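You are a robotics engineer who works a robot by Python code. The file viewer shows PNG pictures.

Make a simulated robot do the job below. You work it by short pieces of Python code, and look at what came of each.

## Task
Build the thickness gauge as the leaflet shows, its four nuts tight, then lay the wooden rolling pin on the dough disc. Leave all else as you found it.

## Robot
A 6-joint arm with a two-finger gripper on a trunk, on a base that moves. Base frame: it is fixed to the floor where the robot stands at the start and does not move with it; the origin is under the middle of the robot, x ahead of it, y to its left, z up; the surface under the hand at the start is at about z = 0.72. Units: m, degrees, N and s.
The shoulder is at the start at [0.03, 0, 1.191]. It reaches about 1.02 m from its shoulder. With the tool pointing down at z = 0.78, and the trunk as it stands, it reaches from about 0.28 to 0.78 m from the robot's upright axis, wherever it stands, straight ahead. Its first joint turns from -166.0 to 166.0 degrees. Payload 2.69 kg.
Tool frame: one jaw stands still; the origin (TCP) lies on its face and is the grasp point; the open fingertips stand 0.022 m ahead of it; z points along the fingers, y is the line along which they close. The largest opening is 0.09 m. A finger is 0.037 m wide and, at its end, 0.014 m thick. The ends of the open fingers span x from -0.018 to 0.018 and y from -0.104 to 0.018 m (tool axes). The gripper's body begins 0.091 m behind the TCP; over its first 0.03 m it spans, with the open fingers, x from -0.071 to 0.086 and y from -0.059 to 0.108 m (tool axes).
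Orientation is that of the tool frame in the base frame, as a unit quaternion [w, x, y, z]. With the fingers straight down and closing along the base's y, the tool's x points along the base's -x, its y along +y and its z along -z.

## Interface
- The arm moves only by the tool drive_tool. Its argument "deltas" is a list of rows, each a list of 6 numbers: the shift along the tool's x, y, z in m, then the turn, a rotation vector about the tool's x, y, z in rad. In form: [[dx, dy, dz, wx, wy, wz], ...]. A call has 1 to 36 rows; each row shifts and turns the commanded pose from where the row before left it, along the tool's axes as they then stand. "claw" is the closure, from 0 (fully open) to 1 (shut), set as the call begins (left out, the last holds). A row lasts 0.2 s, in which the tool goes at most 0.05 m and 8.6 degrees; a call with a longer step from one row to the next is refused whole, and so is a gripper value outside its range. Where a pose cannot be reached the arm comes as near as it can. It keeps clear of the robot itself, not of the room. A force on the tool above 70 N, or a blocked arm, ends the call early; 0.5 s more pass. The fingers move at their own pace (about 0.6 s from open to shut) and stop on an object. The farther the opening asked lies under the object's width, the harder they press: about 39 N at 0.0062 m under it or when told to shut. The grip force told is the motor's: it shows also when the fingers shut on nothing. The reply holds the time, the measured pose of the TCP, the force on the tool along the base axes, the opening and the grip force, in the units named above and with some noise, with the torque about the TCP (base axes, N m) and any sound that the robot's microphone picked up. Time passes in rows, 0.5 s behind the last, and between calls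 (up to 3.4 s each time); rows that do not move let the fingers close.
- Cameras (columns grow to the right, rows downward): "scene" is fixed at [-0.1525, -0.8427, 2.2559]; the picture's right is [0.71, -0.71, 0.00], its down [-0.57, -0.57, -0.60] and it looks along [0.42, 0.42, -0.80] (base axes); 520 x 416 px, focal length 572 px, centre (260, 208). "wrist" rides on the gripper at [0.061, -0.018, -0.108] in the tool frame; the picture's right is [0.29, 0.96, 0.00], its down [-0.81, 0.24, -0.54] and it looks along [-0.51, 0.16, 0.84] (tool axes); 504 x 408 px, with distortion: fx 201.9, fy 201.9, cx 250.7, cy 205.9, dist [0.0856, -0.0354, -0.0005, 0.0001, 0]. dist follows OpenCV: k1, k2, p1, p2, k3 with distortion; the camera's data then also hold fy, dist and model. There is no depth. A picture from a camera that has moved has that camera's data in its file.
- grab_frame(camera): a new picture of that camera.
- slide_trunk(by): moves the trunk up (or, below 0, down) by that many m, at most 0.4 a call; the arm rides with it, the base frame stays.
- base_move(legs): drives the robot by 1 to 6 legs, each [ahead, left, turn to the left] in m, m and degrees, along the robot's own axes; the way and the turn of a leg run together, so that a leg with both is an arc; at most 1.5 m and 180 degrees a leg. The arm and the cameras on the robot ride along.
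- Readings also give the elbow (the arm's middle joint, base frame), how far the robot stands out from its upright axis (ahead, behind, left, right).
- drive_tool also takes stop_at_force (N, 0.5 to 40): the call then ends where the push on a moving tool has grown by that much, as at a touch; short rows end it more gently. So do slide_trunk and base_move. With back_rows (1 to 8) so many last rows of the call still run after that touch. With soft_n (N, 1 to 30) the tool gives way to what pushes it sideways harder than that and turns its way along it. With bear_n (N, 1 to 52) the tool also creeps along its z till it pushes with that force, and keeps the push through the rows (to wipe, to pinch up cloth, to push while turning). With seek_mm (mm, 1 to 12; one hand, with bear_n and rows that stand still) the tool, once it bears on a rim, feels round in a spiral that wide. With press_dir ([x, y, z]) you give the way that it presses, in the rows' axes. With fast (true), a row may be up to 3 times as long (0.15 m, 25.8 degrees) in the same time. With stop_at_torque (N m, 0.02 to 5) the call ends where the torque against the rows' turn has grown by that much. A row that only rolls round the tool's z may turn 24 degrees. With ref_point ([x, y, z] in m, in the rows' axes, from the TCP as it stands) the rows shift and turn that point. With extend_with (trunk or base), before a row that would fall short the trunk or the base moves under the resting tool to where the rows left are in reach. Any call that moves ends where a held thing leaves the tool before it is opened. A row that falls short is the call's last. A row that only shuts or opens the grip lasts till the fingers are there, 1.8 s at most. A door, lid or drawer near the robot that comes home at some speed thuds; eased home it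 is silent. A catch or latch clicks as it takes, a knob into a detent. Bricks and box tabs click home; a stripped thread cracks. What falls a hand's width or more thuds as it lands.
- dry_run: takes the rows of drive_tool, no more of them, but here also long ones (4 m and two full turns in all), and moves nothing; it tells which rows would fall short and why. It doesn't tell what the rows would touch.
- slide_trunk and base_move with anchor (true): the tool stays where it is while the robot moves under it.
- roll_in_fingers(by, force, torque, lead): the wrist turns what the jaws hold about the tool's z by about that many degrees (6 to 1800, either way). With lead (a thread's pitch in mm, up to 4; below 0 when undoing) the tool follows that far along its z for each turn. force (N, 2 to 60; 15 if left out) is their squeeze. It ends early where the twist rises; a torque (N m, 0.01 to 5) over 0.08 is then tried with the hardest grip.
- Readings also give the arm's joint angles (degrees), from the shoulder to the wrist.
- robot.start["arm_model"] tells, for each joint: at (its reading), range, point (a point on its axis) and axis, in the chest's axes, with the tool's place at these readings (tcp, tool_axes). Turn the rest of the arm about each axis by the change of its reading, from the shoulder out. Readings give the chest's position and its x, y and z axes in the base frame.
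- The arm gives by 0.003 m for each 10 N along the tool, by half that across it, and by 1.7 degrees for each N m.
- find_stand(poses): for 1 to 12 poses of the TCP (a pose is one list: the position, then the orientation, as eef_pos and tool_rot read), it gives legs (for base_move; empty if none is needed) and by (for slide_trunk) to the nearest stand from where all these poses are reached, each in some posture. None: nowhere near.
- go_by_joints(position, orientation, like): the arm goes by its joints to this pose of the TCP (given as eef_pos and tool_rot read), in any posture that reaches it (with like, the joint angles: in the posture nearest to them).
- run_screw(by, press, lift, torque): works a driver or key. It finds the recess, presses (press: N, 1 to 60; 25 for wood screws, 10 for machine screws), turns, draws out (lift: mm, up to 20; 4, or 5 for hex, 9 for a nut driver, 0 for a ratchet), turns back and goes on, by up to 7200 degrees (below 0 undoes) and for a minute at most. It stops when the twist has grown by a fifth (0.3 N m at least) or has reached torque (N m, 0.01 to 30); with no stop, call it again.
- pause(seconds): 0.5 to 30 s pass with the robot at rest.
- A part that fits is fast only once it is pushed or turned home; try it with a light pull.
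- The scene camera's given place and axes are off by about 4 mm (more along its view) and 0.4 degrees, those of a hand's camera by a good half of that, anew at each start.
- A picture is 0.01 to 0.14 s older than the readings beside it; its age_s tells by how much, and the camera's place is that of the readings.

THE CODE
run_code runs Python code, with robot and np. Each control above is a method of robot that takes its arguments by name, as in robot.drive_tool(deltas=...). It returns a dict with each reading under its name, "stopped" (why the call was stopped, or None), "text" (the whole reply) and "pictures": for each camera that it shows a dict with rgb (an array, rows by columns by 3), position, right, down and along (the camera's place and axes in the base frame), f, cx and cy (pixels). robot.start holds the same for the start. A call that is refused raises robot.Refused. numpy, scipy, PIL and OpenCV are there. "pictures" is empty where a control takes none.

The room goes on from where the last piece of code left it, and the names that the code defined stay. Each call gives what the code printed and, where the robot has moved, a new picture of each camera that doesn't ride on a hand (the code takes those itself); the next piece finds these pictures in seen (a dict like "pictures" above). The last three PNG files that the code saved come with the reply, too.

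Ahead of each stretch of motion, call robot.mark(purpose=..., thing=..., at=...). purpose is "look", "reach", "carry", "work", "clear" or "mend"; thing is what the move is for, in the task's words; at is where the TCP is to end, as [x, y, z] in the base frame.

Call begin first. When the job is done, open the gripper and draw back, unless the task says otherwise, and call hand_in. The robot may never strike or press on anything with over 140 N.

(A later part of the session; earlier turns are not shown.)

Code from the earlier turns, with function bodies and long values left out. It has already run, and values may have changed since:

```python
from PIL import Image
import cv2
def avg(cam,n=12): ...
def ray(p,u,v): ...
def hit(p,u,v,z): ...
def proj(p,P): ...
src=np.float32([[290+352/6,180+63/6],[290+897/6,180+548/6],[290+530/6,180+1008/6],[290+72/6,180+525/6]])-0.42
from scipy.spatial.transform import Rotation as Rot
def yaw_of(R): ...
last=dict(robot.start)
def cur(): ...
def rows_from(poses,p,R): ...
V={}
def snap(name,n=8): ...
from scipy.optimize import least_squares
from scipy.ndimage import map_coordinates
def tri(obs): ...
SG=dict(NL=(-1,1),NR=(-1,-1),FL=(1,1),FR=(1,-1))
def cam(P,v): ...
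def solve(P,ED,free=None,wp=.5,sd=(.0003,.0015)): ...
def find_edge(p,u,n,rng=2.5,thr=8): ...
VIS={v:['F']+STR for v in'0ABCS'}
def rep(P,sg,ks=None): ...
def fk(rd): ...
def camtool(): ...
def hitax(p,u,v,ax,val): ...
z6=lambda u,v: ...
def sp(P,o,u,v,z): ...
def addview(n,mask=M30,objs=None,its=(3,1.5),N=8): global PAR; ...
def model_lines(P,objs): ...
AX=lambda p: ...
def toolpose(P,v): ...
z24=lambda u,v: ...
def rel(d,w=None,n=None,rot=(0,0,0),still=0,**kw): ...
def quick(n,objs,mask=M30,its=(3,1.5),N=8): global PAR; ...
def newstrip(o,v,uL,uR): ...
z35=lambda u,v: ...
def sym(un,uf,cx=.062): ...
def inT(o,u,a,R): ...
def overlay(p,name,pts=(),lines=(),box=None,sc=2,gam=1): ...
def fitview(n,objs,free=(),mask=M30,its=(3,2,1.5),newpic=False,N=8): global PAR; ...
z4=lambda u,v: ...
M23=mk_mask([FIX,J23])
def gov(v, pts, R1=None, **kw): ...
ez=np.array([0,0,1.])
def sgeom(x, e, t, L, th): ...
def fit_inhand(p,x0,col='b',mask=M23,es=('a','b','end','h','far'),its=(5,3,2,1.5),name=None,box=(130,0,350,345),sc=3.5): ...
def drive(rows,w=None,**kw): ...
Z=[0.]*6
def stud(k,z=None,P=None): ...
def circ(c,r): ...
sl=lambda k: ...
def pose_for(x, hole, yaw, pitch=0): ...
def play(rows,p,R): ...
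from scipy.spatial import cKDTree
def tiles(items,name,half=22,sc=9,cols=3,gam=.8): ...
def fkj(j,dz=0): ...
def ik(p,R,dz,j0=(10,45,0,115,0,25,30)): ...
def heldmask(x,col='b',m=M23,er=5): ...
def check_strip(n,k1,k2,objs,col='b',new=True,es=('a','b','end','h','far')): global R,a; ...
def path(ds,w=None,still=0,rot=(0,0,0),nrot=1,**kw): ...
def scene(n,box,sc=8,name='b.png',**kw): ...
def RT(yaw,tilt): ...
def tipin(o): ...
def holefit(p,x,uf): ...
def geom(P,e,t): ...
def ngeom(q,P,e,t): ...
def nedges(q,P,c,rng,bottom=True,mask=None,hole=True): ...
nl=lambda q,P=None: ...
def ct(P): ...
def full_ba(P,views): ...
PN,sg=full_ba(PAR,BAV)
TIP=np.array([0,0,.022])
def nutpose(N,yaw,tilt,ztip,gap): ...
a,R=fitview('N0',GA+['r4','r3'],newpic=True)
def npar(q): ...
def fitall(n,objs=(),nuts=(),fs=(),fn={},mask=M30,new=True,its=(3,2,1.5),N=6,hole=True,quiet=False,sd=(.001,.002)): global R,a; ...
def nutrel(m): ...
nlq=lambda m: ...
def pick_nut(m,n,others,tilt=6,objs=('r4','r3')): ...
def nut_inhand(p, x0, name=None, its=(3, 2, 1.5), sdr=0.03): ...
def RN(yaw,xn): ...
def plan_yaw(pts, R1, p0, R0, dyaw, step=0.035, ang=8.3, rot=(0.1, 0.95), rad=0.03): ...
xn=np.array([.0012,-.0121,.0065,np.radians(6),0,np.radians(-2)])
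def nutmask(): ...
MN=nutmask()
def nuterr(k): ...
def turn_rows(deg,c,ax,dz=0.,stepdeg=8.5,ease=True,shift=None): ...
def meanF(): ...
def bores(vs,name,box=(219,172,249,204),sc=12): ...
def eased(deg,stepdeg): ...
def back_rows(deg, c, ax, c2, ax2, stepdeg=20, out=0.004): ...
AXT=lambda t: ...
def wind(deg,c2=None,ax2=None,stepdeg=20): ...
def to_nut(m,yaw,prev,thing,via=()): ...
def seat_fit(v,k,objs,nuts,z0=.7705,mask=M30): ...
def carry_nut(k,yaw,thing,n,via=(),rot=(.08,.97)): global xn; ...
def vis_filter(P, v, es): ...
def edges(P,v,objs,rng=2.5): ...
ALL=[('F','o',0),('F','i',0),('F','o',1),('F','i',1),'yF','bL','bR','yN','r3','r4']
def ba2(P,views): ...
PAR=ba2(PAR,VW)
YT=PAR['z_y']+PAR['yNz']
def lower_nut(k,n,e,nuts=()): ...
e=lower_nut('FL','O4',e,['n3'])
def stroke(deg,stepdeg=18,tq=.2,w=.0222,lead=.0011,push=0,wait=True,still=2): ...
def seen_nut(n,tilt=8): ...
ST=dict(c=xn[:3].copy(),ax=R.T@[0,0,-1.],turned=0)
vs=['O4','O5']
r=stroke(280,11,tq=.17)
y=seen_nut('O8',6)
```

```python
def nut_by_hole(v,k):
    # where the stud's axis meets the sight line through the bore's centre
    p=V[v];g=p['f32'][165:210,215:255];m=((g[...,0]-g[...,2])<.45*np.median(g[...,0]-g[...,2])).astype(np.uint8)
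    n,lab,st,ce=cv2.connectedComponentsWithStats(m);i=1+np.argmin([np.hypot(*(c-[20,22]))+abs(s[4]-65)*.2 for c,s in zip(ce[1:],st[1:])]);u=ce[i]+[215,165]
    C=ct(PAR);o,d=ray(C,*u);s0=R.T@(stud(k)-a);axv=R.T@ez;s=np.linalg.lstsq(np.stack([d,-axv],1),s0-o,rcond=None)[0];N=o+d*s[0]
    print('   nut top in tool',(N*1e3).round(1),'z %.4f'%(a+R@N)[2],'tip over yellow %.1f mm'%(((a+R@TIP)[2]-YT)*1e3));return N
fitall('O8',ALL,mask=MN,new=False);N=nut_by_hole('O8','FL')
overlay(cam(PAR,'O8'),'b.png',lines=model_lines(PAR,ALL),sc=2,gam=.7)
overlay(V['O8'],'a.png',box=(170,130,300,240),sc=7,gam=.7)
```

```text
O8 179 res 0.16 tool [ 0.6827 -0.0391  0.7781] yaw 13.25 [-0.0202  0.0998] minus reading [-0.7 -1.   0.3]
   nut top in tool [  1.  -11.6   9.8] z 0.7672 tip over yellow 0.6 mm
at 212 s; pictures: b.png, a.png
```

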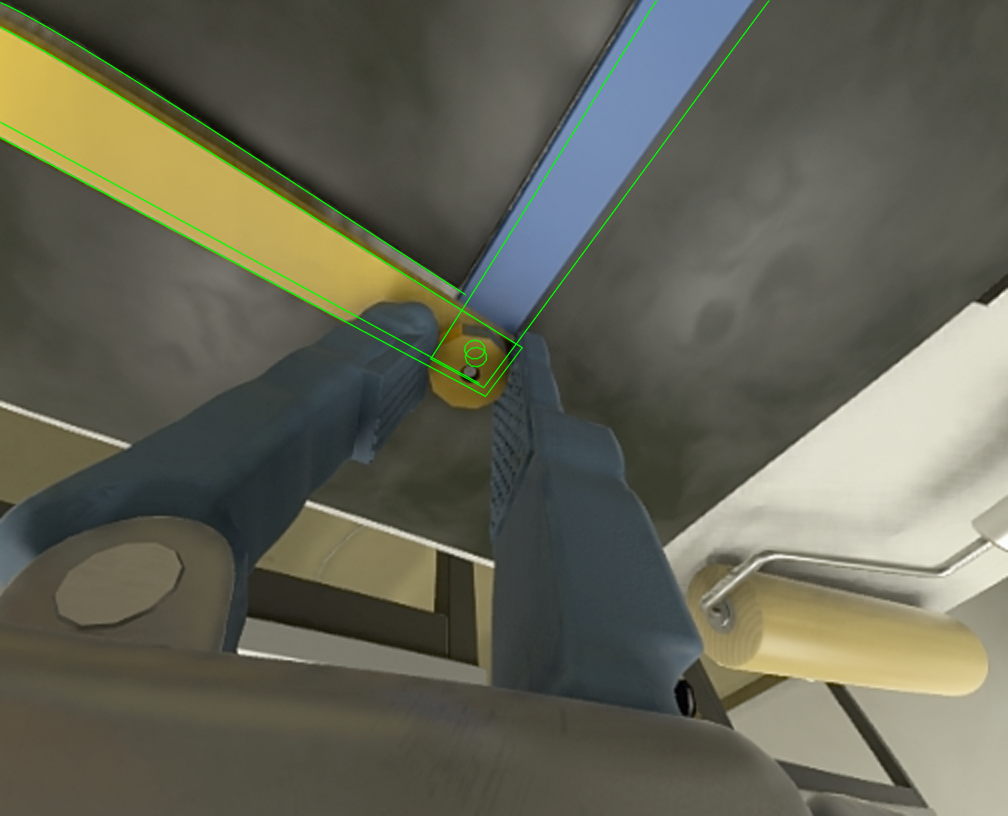

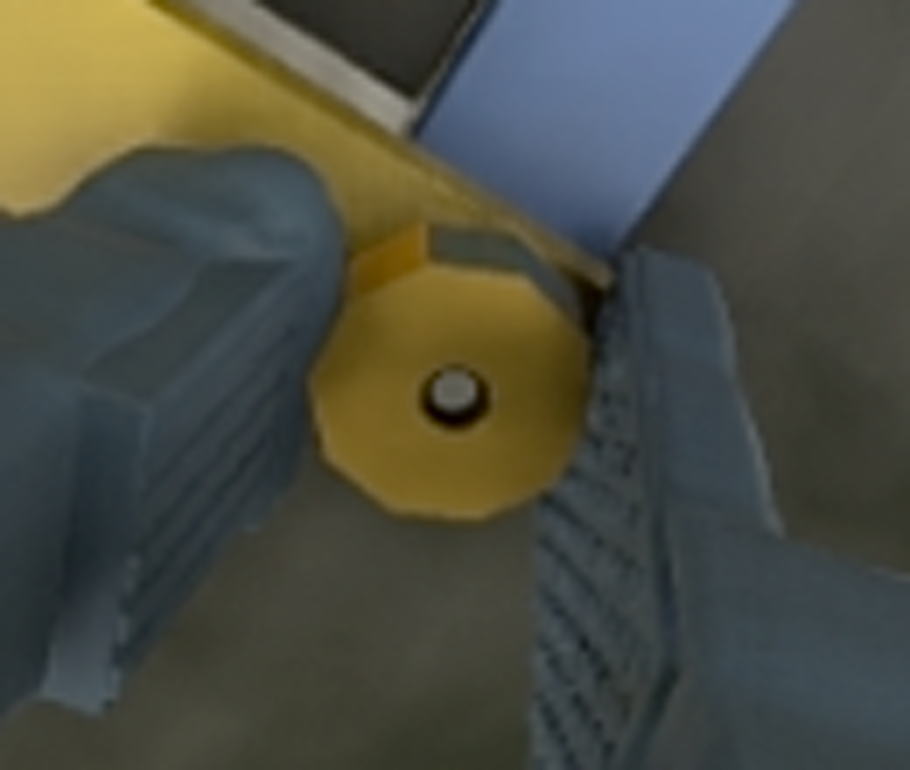

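```python
fitall('O8',ALL,mask=MN,new=False,its=(9,6,3,2,1.5),sd=(.003,.003));N=nut_by_hole('O8','FL')
overlay(cam(PAR,'O8'),'b.png',lines=model_lines(PAR,ALL),sc=2,gam=.7)
for v in('O5','O6','O7'):fitall(v,ALL,mask=MN,new=False,its=(6,3,2,1.5),sd=(.003,.003));nut_by_hole(v,'FL')
scene('S5',(185,175,325,305),sc=8,name='a.png',pts=[stud(k) for k in SG],lines=model_lines(PAR,['yN','bL','bR','yF']))
def shift(v1,v2,box):
    g=lambda v:cv2.cvtColor(V[v]['f32'][box[1]:box[3],box[0]:box[2]],cv2.COLOR_RGB2GRAY)
    return cv2.findTransformECC(g(v1),g(v2),np.eye(2,3,dtype=np.float32),cv2.MOTION_TRANSLATION)[1][:,2]
print(shift('S4','S5',(293,228,312,248)),shift('S4','S5',(192,238,206,254)))
```

```text
O8 162 res 0.07 tool [ 0.668  -0.0455  0.8089] yaw 13.22 [-0.0313  0.0973] minus reading [-15.4  -7.4  31.1]
   nut top in tool [-14.4  -9.7  40.3] z 0.7677 tip over yellow 31.4 mm
O5 140 res 0.16 tool [ 0.6865 -0.0587  0.78  ] yaw -162.29 [ 0.0345 -0.0953] minus reading [-1.3  1.  -0.2]
   nut top in tool [ -0.2 -12.9   5.7] z 0.7731 tip over yellow 2.5 mm
O6 138 res 0.15 tool [ 0.6855 -0.059   0.7792] yaw -162.10 [ 0.0381 -0.0986] minus reading [-1.2  0.4 -1. ]
   nut top in tool [  1.  -12.4   6. ] z 0.7720 tip over yellow 1.7 mm
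O7 136 res 0.18 tool [ 0.6864 -0.0586  0.7792] yaw -162.23 [ 0.0291 -0.099 ] minus reading [-1.3  1.2 -1.5]
   nut top in tool [  0.2 -12.    6.2] z 0.7718 tip over yellow 1.7 mm
[0.0965 0.6764] [-0.0958  0.2963]
at 212 s; pictures: b.png, a.png
```

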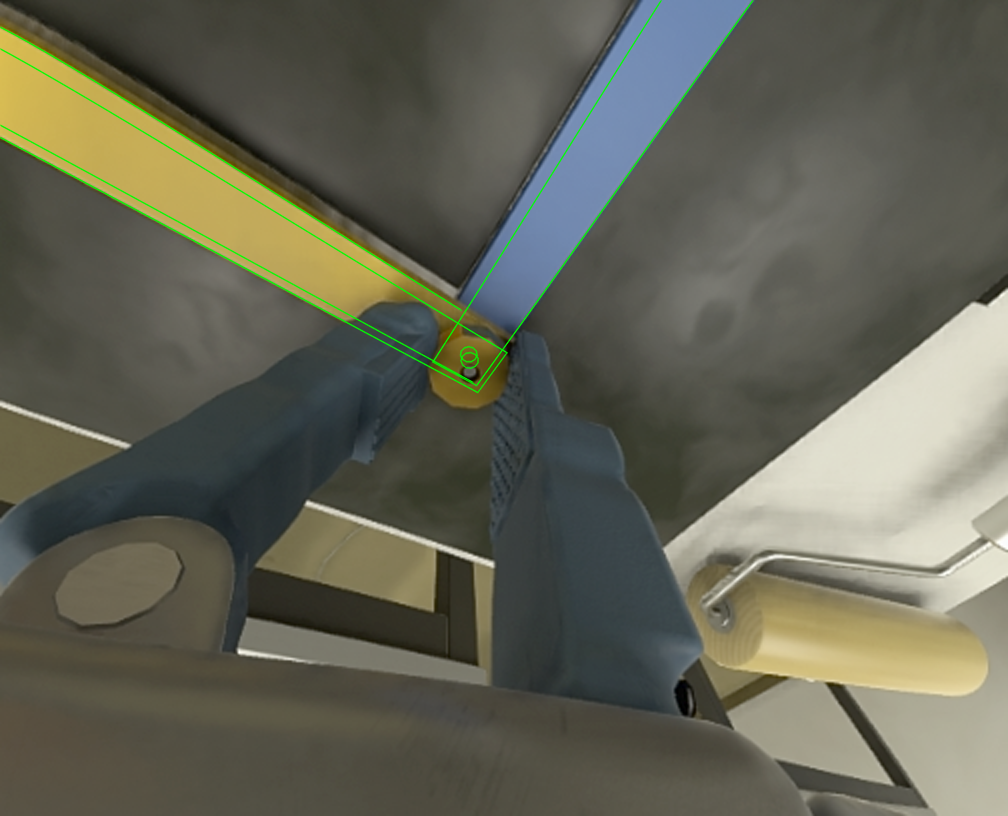

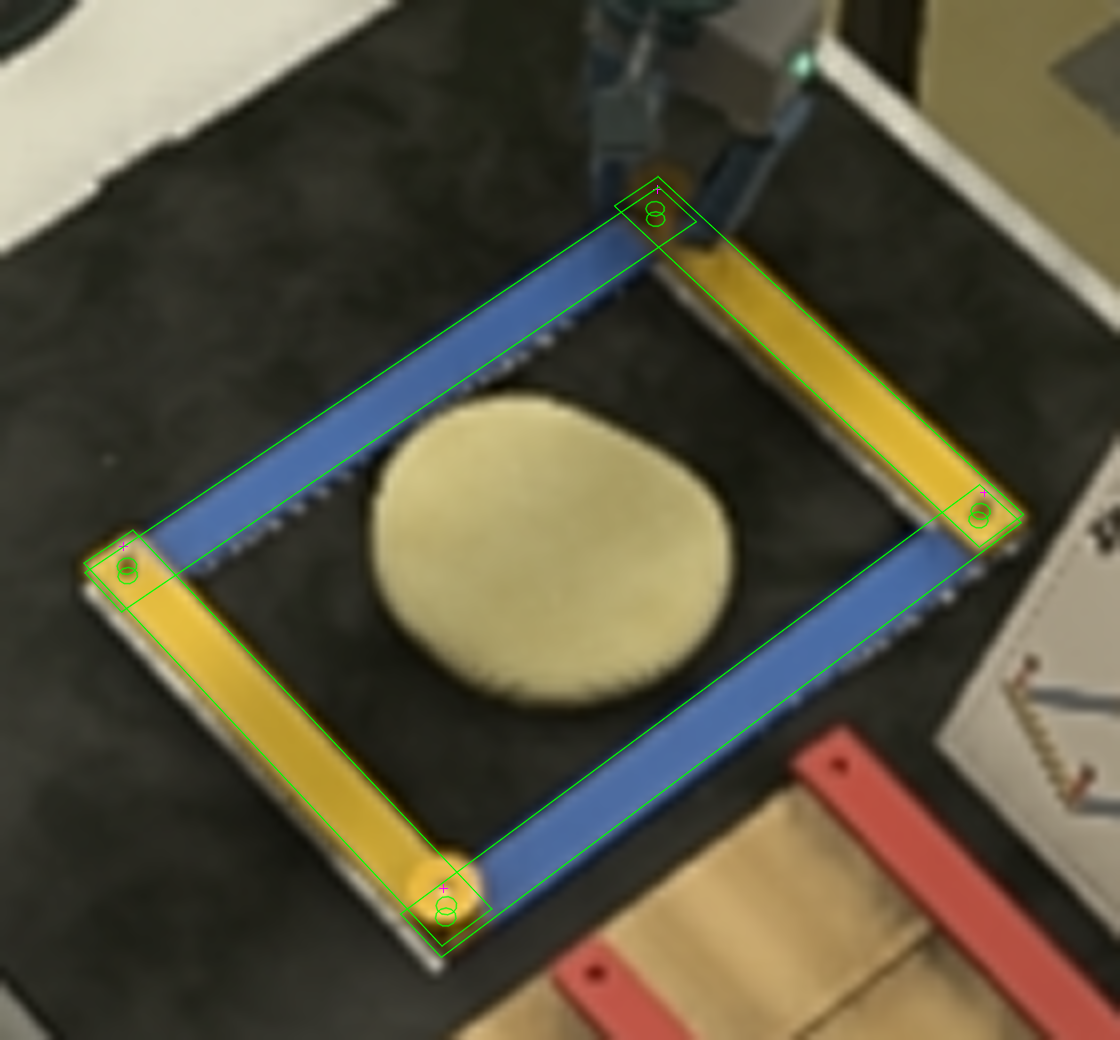

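```python
GK=[('fx','fy','fa')]+[(o+'x',o+'y',o+'a') for o in('bL','bR','yN','yF')]
def moved(P,g):
    Q=dict(P);c=np.array([P['fx'],P['fy']]);M=np.array([[np.cos(g[2]),-np.sin(g[2])],[np.sin(g[2]),np.cos(g[2])]])
    for kx,ky,ka in GK:Q[kx],Q[ky]=c+g[:2]+M@(np.array([P[kx],P[ky]])-c);Q[ka]=P[ka]+g[2]
    return Q
PREF=dict(PAR)
def gauge_by_scene(v,ref='S4'):
    # rigid shift of the gauge between two scene pictures, by their colour edges
    c=cam(PREF,ref);rows=[]
    for o in('yN','yF','bL','bR'):
        for s in range(4):
            if o[0]=='b' and s<2:continue
            e=(o,'t',s);t=np.linspace(-.75,.75,30 if s>1 else 6);X=geom(PREF,e,t);u=proj(c,X);tg=proj(c,geom(PREF,e,t+.01))-u;n=np.stack([-tg[:,1],tg[:,0]],1);n/=np.linalg.norm(n,axis=1,keepdims=True)
            for Xi,ui,ni in zip(X,u,n):
                ss=np.arange(-3.5,3.51,.25);pf=lambda im,d:np.stack([map_coordinates(im[...,k],[ui[1]+(ss+d)*ni[1],ui[0]+(ss+d)*ni[0]],order=1) for k in range(3)],1)
                g0=np.diff(pf(V[ref]['f32'],0),axis=0).ravel();ds=np.arange(-2.5,2.51,.1);cc=[np.corrcoef(g0,np.diff(pf(V[v]['f32'],d),axis=0).ravel())[0,1] for d in ds];i=int(np.argmax(cc))
                if cc[i]>.9 and abs(g0).max()>5:rows.append((Xi,ni,ds[i]))
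    X=np.array([r[0] for r in rows]);Nn=np.array([r[1] for r in rows]);D=np.array([r[2] for r in rows]);c0=np.array([PREF['fx'],PREF['fy'],0])
    f=lambda g:((proj(c,X+[g[0],g[1],0]+np.cross([0,0,g[2]],X-c0))-proj(c,X))*Nn).sum(1)-D
    s=least_squares(f,[0,0,0],x_scale=.001,loss='soft_l1',f_scale=.15);print('gauge shift',(s.x[:2]*1e3).round(2),'mm',np.degrees(s.x[2]).round(2),'deg',len(D),np.median(abs(s.fun)).round(2))
    Q=moved(PREF,s.x)
    for ks in GK:
        for k in ks:PAR[k]=Q[k]
gauge_by_scene('S5')
fitall('O8',ALL,mask=MN,new=False,sd=(.001,.002));N=nut_by_hole('O8','FL')
overlay(cam(PAR,'O8'),'b.png',lines=model_lines(PAR,ALL),sc=3,gam=.7,box=(0,0,400,260))
y=nut_inhand(V['O8'],np.r_[.0025,-.012,.0065,np.radians(6),0,np.radians(23)],'a.png',sdr=.005,its=(2,1.5,1))
```

```text
gauge shift [-0.93 -1.16] mm -0.28 deg 126 0.07
O8 226 res 0.14 tool [ 0.6828 -0.0375  0.7776] yaw 12.87 [-0.0233  0.0949] minus reading [-0.6  0.6 -0.2]
   nut top in tool [  3.1 -11.9   5.7] z 0.7707 tip over yellow 0.0 mm
nut in hand [  2.79 -11.94   6.28] [ 6.11 -0.03 23.8 ] res 0.10 44
at 212 s; pictures: b.png, a.png
```

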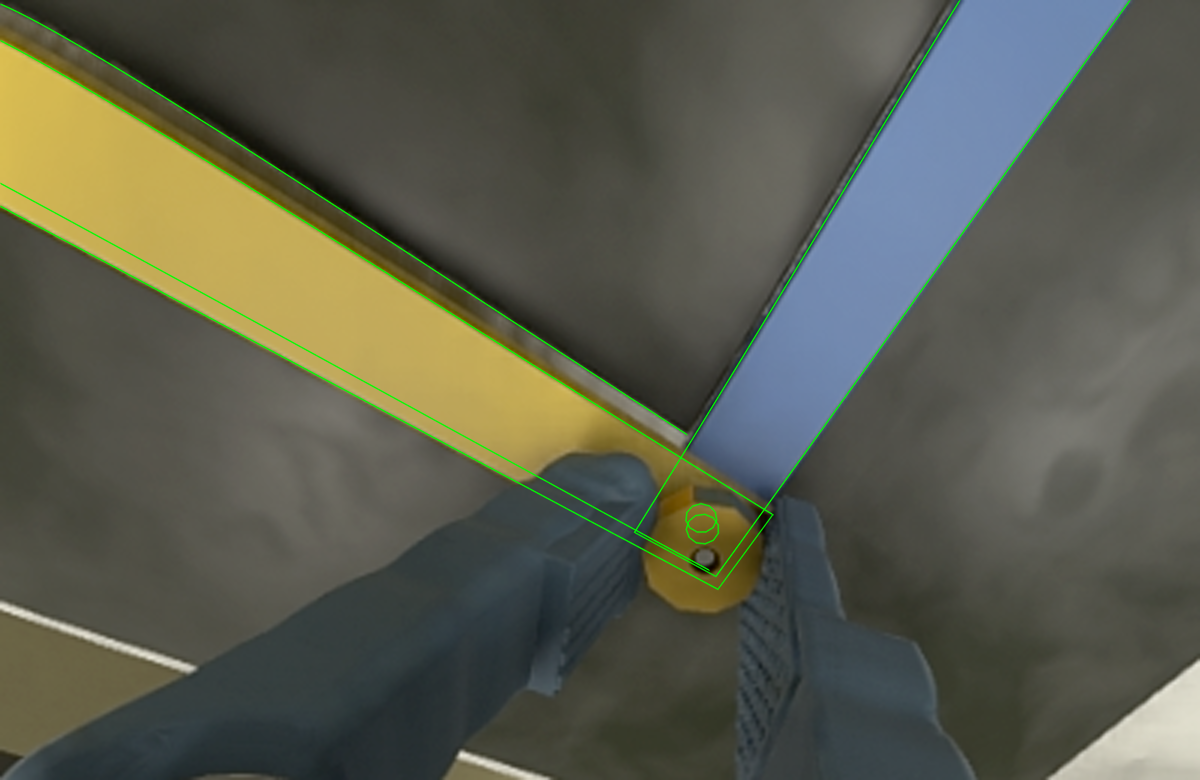

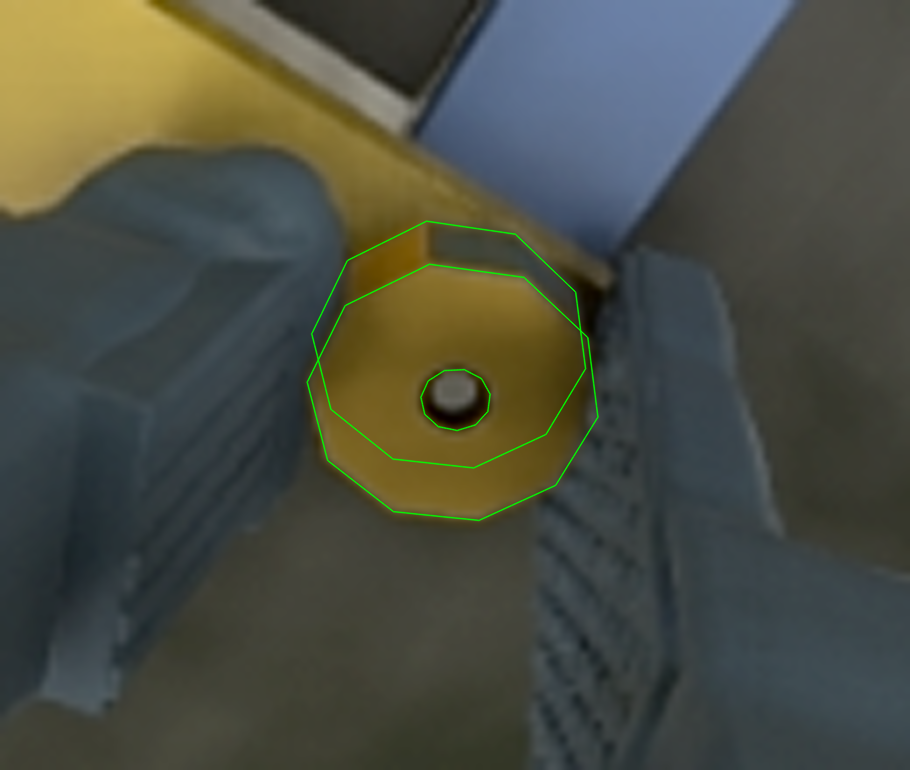

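```python
def regrip(c,c2,tilt2=None):
    ax=ST['ax'];ax2=ax if tilt2 is None else AXT(tilt2);S=Rot.from_rotvec(np.cross(ax2,ax)).as_matrix();side=np.cross(ax2,[1,0,0]);c2=np.array(c2)
    drive([Z]+rows_from([(c-S@(c2-side*.0015),S),(c-S@c2,S)],np.zeros(3),np.eye(3)),w=.030);ST['c'],ST['ax']=c2,ax2
ST['ax']=R.T@[0,0,-1.]
regrip(np.array([.003,-.012,.006]),[0.001,-.0121,.0073],7.5)
snap('O9');x0_=nut_inhand(V['O9'],np.r_[ST['c'],np.radians(7.5),0,y[5]],sdr=.005);fitall('O9',ALL,mask=MN,new=False);nut_by_hole('O9','FL')
r=stroke(50,stepdeg=4,tq=.5,w=.016);snap('O10');x1_=nut_inhand(V['O10'],x0_,sdr=.005);fitall('O10',ALL,mask=MN,new=False);nut_by_hole('O10','FL')
bores(['O9','O10'],'a.png',box=(195,145,275,225),sc=8)
V['S6']=avg('scene',10);gauge_by_scene('S6')
```

```text
t 213.2 pos [0.6805, -0.0403, 0.7797] yaw 13.14 zax [-0.0351  0.1306] F [0.3, 0.2, 0.5] T [0.02, 0.01, -0.01] w 0.0298 0.1 stop None
    ["joints allow a turn about the tool's z of: [190.0, -140.0]"]
nut in hand [  1.06 -12.5    6.89] [ 7.59 -0.04 23.97] res 0.10 36
O9 231 res 0.15 tool [ 0.6809 -0.0378  0.7788] yaw 12.98 [-0.0271  0.1274] minus reading [ 0.4  2.5 -0.9]
   nut top in tool [  1.2 -12.5   6.7] z 0.7706 tip over yellow 1.4 mm
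t 217.1 pos [0.6866, -0.0388, 0.7797] yaw -13.89 zax [0.0212 0.1241] F [0.0, -1.1, 1.2] T [-0.16, 0.06, 0.07] w 0.0245 34.4 stop stopped in row 10: the torque grew by the amount asked; the commanded pose is now the measured one
    ["joints allow a turn about the tool's z of: [170.0, -170.0]", 'stopped in row 10: the torque grew by the amount asked; the commanded pose is now the measured one']
   turned 27, in all 1113 [6.1, 48.1, 0.0, 79.1, 9.1, 52.3, 2.3]
nut in hand [  1.46 -11.95   7.13] [ 7.72  0.04 25.92] res 0.17 39
O10 194 res 0.22 tool [ 0.6863 -0.0391  0.7793] yaw -14.18 [0.0314 0.1211] minus reading [-0.3 -0.3 -0.4]
   nut top in tool [  1.1 -11.8   7.6] z 0.7703 tip over yellow 1.9 mm
gauge shift [-0.91 -1.03] mm -0.23 deg 122 0.08
at 217 s; pictures: scene, a.png
```

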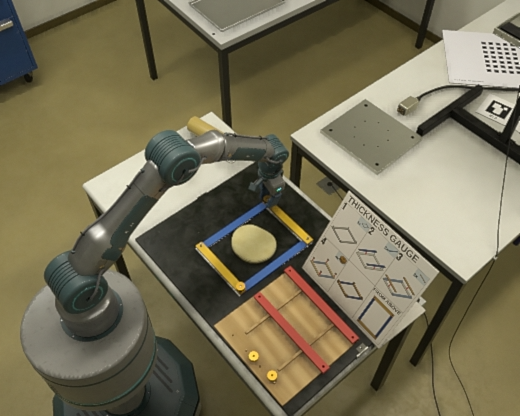

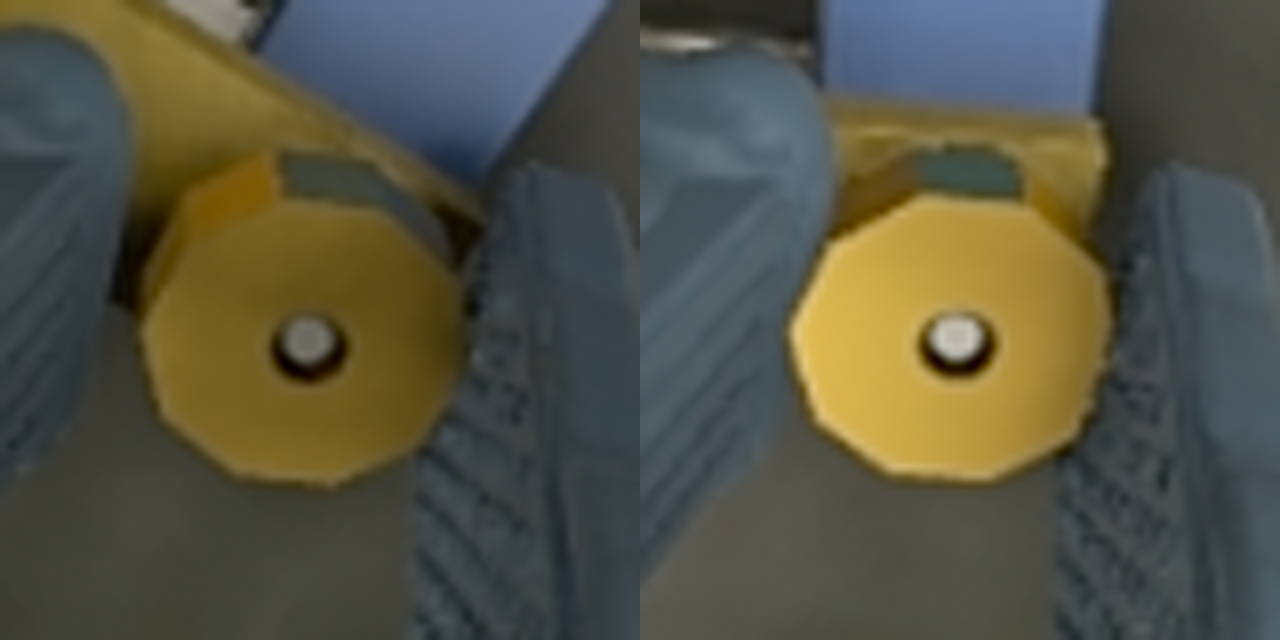

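```python
SP=dict(S='0',S1='J0',S2='J4',S3='L0',S4='N15',S6='O10')
def boxl(x0,x1,y0,y1,z0,z1):
    return [[(x0,y0,z),(x1,y0,z),(x1,y1,z),(x0,y1,z),(x0,y0,z)] for z in(z0,z1)]+[[(x,y,z0),(x,y,z1)] for x in(x0,x1) for y in(y0,y1)]
def handtiles(L,name,half=40,sc=6):
    T=[]
    for s,v in SP.items():
        p,Rr=V[v]['tcp'],V[v]['R'];c=cam(PAR,s);u=np.round(proj(c,p+Rr@[0,.02,-.11])[0]).astype(int)
        overlay(c,'/tmp/t.bmp',lines=[p+np.array(l)@Rr.T for l in L],box=(u[0]-half,u[1]-half,u[0]+half,u[1]+half),sc=sc,gam=.6);T.append(np.array(Image.open('/tmp/t.bmp')))
    Image.fromarray(np.concatenate([np.concatenate(T[i:i+3],1) for i in(0,3)],0)).save(name)
handtiles([],'a.png')
handtiles(boxl(-.025,.025,-.062,.02,-.085,-.14)+boxl(.06,.086,-.035,-.005,-.105,-.135)+[circ([0,0,z],.045) for z in(-.17,)],'b.png')
```

```text
at 217 s; pictures: a.png, b.png
```

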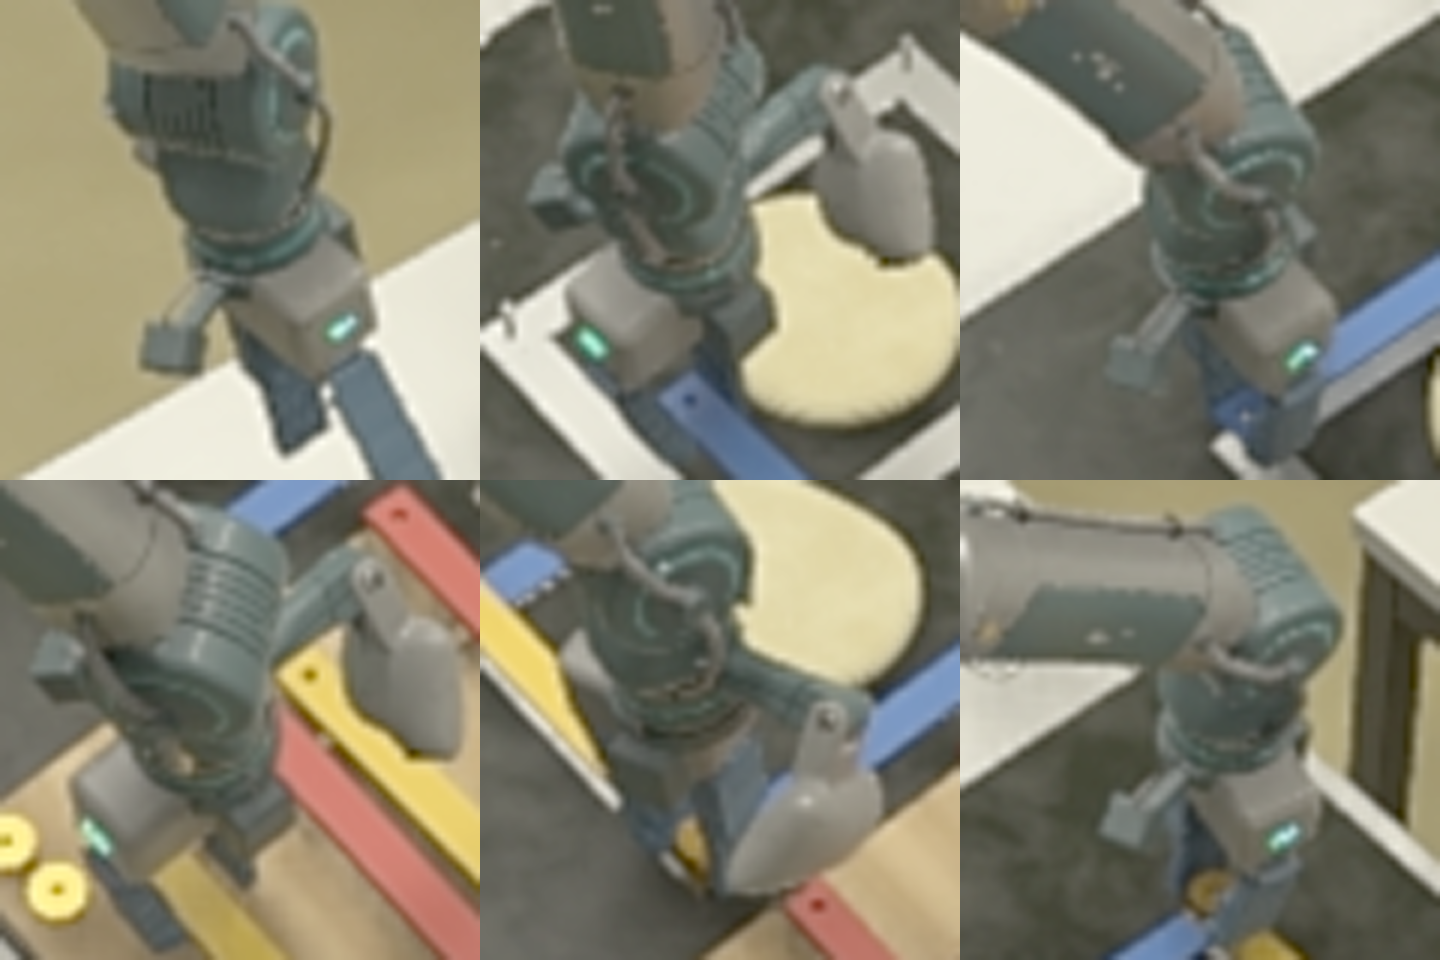

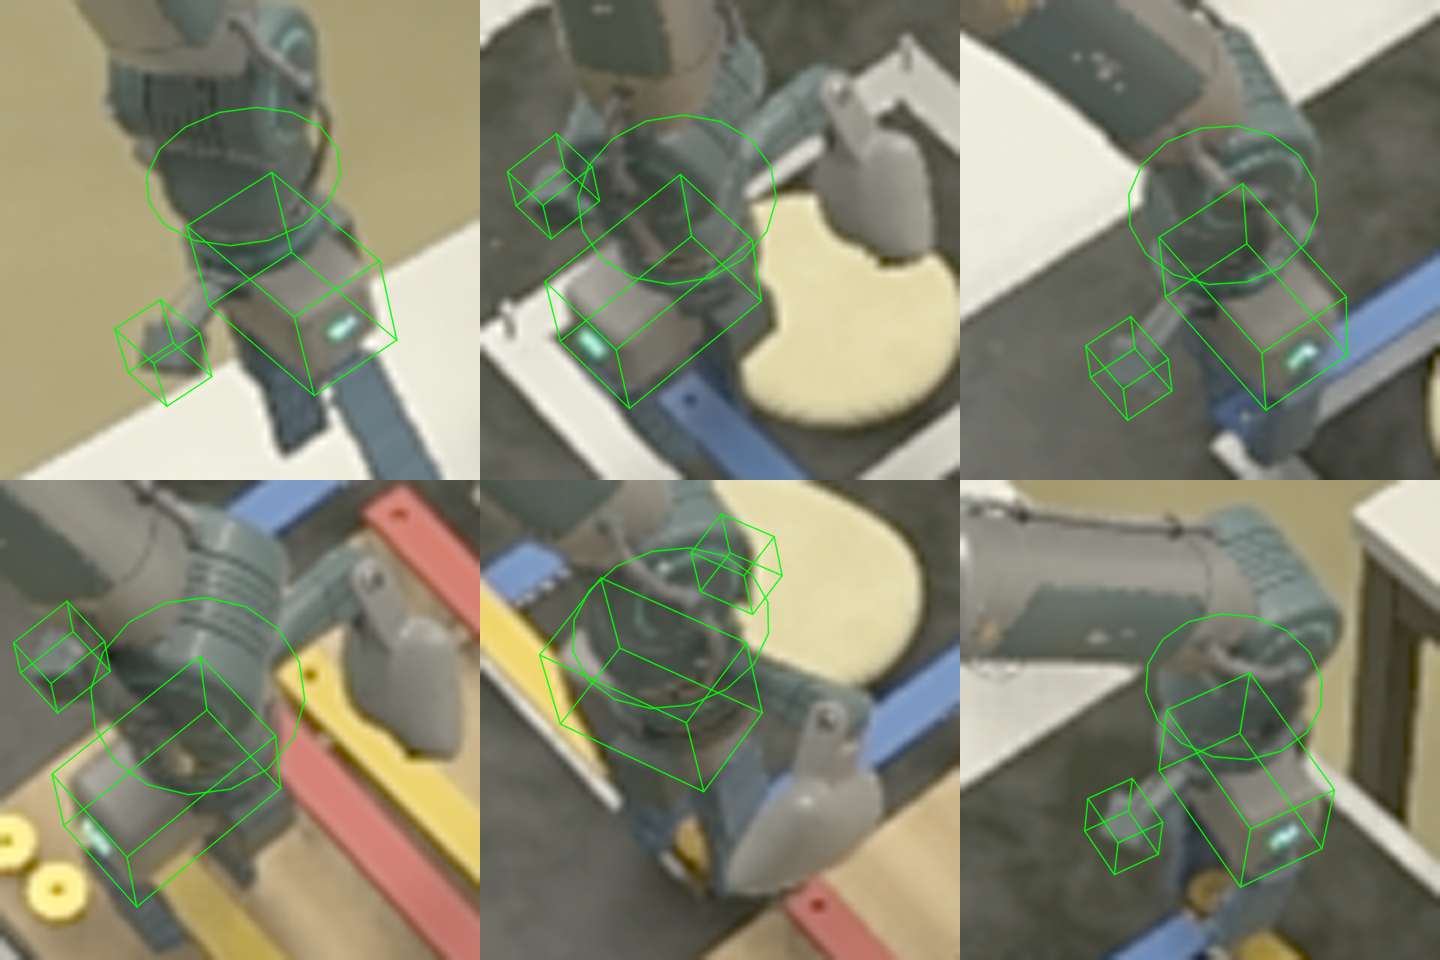

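```python
def tool_tri(obs):
    A=np.zeros((3,3));b=np.zeros(3)
    for i,(u,v) in obs.items():
        s,vv=list(SP.items())[i];p,Rr=V[vv]['tcp'],V[vv]['R'];c=cam(PAR,s);u0=np.round(proj(c,p+Rr@[0,.02,-.11])[0])
        o,d=ray(c,u0[0]-40+(u%480+.5)/6-.5,u0[1]-40+(v%480+.5)/6-.5);o=Rr.T@(o-p);d=Rr.T@d;M=np.eye(3)-np.outer(d,d);A+=M;b+=M@o
    return np.linalg.solve(A,b)
print('screw',tool_tri({1:(841,90),3:(372,578),4:(828,718)}),'led',tool_tri({0:(342,328),1:(592,346),2:(1301,357),3:(97,838),5:(1283,838)}),'cam',tool_tri({0:(172,345),1:(555,195),2:(1137,365),3:(58,667),5:(1130,818)}))
BOX=[(-.021,.021,-.059,.025,-.088,-.138),(.058,.086,-.036,-.008,-.103,-.135),(.03,.075,-.025,-.002,-.12,-.16),(-.019,.019,-.062,.035,-.02,-.09),(-.073,0.005,.06,.125,-.09,-.16),(-.05,-.005,.03,.112,-.155,-.205)]
handtiles([l for b in BOX[1:2]+BOX[4:] for l in boxl(*b)],'b.png')
HP=np.concatenate([np.array(np.meshgrid(*[np.linspace(b[2*i],b[2*i+1],7) for i in range(3)])).reshape(3,-1).T for b in BOX]+[circ([0,0,z],.04) for z in(-.14,-.17,-.2)])
fitview('I5',VIS['I5'],mask=M23) if False else None
lb=tri([(cam(PN,'C'),z24(847,252)),(cam(PN,'H3'),z24(807,452)),(cam(PN,'I5'),z24(779,575)),(cam(PN,'B'),z24(575,546)),(cam(PN,'M0'),z24(1030,243))])
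# left edge, from the planes that it spans in several views
ns=[]
for v,u in[('C',z24(1209,373)),('H3',z24(1209,683)),('I5',z24(1095,870)),('H0',z24(1209,730)),('D',z24(1209,262)),('S',src[0])]:
    o,d=ray(cam(PN,v),*u);n=np.cross(d,lb-o);ns.append(n/np.linalg.norm(n))
U_,S_,Vt=np.linalg.svd(np.array(ns)[[0,1,3,4,5]]);ed=Vt[-1]*np.sign(Vt[-1][2]);print(lb,ed,np.array(ns)@ed)
cS=cam(PAR,'S');o,d=ray(cS,*src[0]);lt=lb+ed*np.linalg.lstsq(np.stack([ed,-d],1),o-lb,rcond=None)[0][0];rb=hit(cS,*src[2],lb[2]);print(lt,rb)
nb=np.cross(rb-lb,ed);nb/=np.linalg.norm(nb);nb*=np.sign(nb[0])
LP=np.array([lb+(rb-lb)*i+(lt-lb)*j+nb*k for i in np.linspace(0,1,160) for j in np.linspace(0,1,150) for k in(0,.004)]);LT=cKDTree(LP)
for yaw in range(-200,161,10):
    o=[]
    for tilt in(6,7.5):
        Rr=RT(yaw,tilt);p=stud('FR',.772)-Rr@[0,-.012,.007];o.append(round(LT.query(p+HP@Rr.T)[0].min()*1e3))
    print(yaw,o,end='; ')
```

```text
screw [-0.0098  0.0909 -0.1713] led [ 0.0006 -0.0598 -0.1097] cam [ 0.0688 -0.0226 -0.1231]
[ 0.5859 -0.297   0.7386] [ 0.5898 -0.0422  0.8064] [ 0.0263 -0.0223  0.0958 -0.0018  0.0209 -0.0262]
[ 0.7559 -0.3092  0.9711] [ 0.5426 -0.6227  0.7386]
-200 [14, 16]; -190 [16, 17]; -180 [10, 12]; -170 [1, 1]; -160 [1, 1]; -150 [0, 0]; -140 [0, 0]; -130 [1, 1]; -120 [0, 0]; -110 [0, 1]; -100 [1, 0]; -90 [1, 2]; -80 [1, 2]; -70 [13, 11]; -60 [12, 12]; -50 [6, 6]; -40 [2, 2]; -30 [2, 2]; -20 [1, 1]; -10 [1, 0]; 0 [1, 0]; 10 [1, 1]; 20 [1, 1]; 30 [1, 1]; 40 [1, 2]; 50 [6, 3]; 60 [12, 10]; 70 [7, 5]; 80 [1, 0]; 90 [0, 0]; 100 [0, 0]; 110 [0, 1]; 120 [1, 1]; 130 [7, 10]; 140 [12, 13]; 150 [13, 14]; 160 [14, 16];
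at 217 s; pictures: b.png
```

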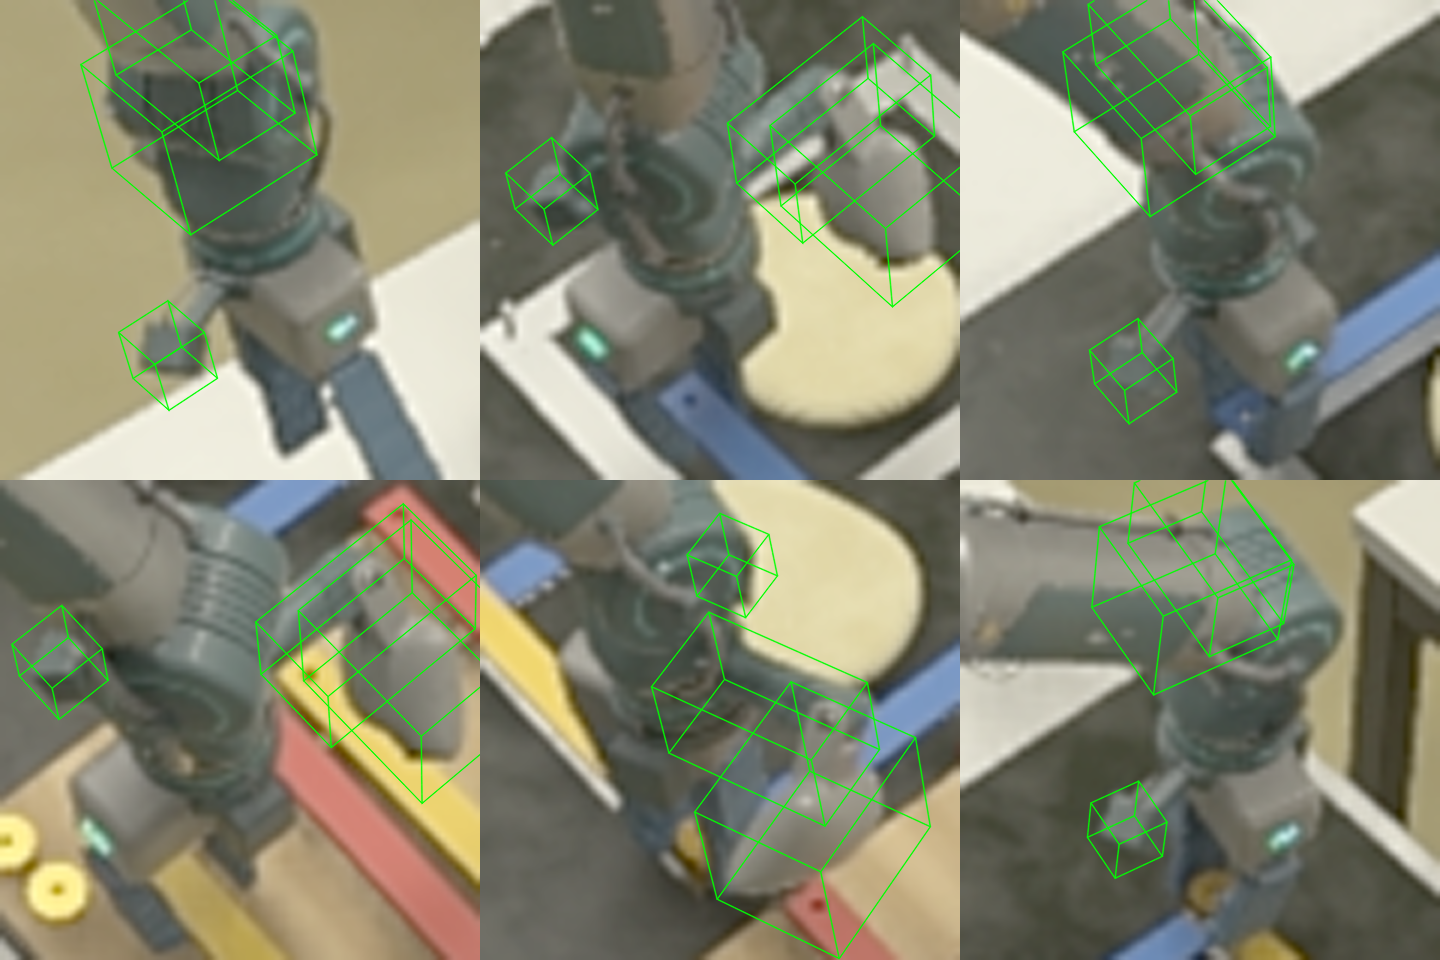

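```python
lt0=np.array([0.7294,-0.316,1.005]);e_=np.r_[lb[:2],lt0[:2]];EV=['C','D','H0','H3','I5','M0','S'];CE={v:cam(PN,v) for v in EV}
eg=lambda q,t:np.stack([q[0]+(q[2]-q[0])*t,q[1]+(q[3]-q[1])*t,.7386+(1.005-.7386)*t],1)
for rng in(6,3,2):
    E={}
    for v,c in CE.items():
        t=np.linspace(.02,.95,90);X=eg(e_,t);u=proj(c,X);rel=X-c['position'];H,W=c['mask'].shape;ok=(rel@c['along']>.5*np.linalg.norm(rel,axis=1))&(u[:,0]>4)&(u[:,0]<W-5)&(u[:,1]>4)&(u[:,1]<H-5)
        ok[ok]&=c['mask'][u[ok,1].astype(int),u[ok,0].astype(int)]>0;tg=np.gradient(u,axis=0);n=np.stack([-tg[:,1],tg[:,0]],1);n/=np.linalg.norm(n,axis=1,keepdims=True);U,k=find_edge(c,u[ok],n[ok],rng,25);E[v]=(t[ok][k],U[k],n[ok][k])
    s=least_squares(lambda q:np.concatenate([((proj(CE[v],eg(q,t))-U)*n).sum(1) for v,(t,U,n) in E.items()]),e_,x_scale=.001,loss='soft_l1',f_scale=.4);e_=s.x
print(e_,np.median(abs(s.fun)),{v:len(E[v][0]) for v in E})
lb,lt=eg(e_,np.array([0,1.]));ed=(lt-lb)/np.linalg.norm(lt-lb);o,d=ray(cS,*src[0]);lt=lb+ed*np.linalg.lstsq(np.stack([ed,-d],1),o-lb,rcond=None)[0][0];print(lb,lt)
nb=np.cross(rb-lb,ed);nb/=np.linalg.norm(nb);nb*=np.sign(nb[0])
LP=np.array([lb+(rb-lb)*i+(lt-lb)*j+nb*k for i in np.linspace(0,1,160) for j in np.linspace(0,1,150) for k in(0,.003)]);LT=cKDTree(LP)
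T=[]
for v in('H3','I5','L3','M7'):overlay(cam(PAR,v),'/tmp/t.bmp',lines=[[lb+(lt-lb)*f for f in np.linspace(0,1,8)]],box=(104,158,504,408),sc=1.8,gam=.8);T.append(np.array(Image.open('/tmp/t.bmp')))
Image.fromarray(np.concatenate([np.concatenate(T[:2],1),np.concatenate(T[2:],1)],0)).save('a.png')
BOX=[(-.021,.021,-.060,.025,-.088,-.138),(.058,.086,-.036,-.008,-.103,-.137),(.03,.075,-.025,-.002,-.12,-.16),(-.019,.019,-.062,.035,-.02,-.09),(-.071,-.02,.072,.109,-.09,-.135),(-.05,-.003,.072,.109,-.11,-.16),(-.022,.016,.03,.106,-.145,-.185)]
handtiles([l for b in BOX[4:] for l in boxl(*b)],'b.png')
HP=np.concatenate([np.array(np.meshgrid(*[np.linspace(b[2*i],b[2*i+1],7) for i in range(3)])).reshape(3,-1).T for b in BOX]+[circ([0,0,z],.038) for z in(-.14,-.17,-.2)])
for yaw in range(-200,161,10):
    o=[]
    for tilt in(6,7.5):
        Rr=RT(yaw,tilt);p=stud('FR',.772)-Rr@[0,-.012,.007];o.append(round(LT.query(p+HP@Rr.T)[0].min()*1e3))
    print(yaw,o,end='; ')
```

```text
[ 0.5839 -0.297   0.7337 -0.3152] 0.24299540243668688 {'C': 34, 'D': 16, 'H0': 28, 'H3': 36, 'I5': 34, 'M0': 12, 'S': 89}
[ 0.5839 -0.297   0.7386] [ 0.7326 -0.3151  1.0031]
-200 [22, 24]; -190 [19, 20]; -180 [6, 8]; -170 [1, 0]; -160 [0, 0]; -150 [0, 0]; -140 [0, 0]; -130 [0, 0]; -120 [1, 1]; -110 [5, 1]; -100 [16, 12]; -90 [29, 25]; -80 [28, 28]; -70 [20, 20]; -60 [13, 13]; -50 [7, 6]; -40 [3, 2]; -30 [1, 1]; -20 [1, 0]; -10 [1, 1]; 0 [1, 1]; 10 [1, 0]; 20 [1, 0]; 30 [2, 1]; 40 [5, 7]; 50 [6, 4]; 60 [1, 1]; 70 [0, 0]; 80 [0, 0]; 90 [0, 0]; 100 [0, 0]; 110 [1, 2]; 120 [9, 14]; 130 [19, 20]; 140 [18, 20]; 150 [19, 22]; 160 [22, 24];
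at 217 s; pictures: a.png, b.png
```

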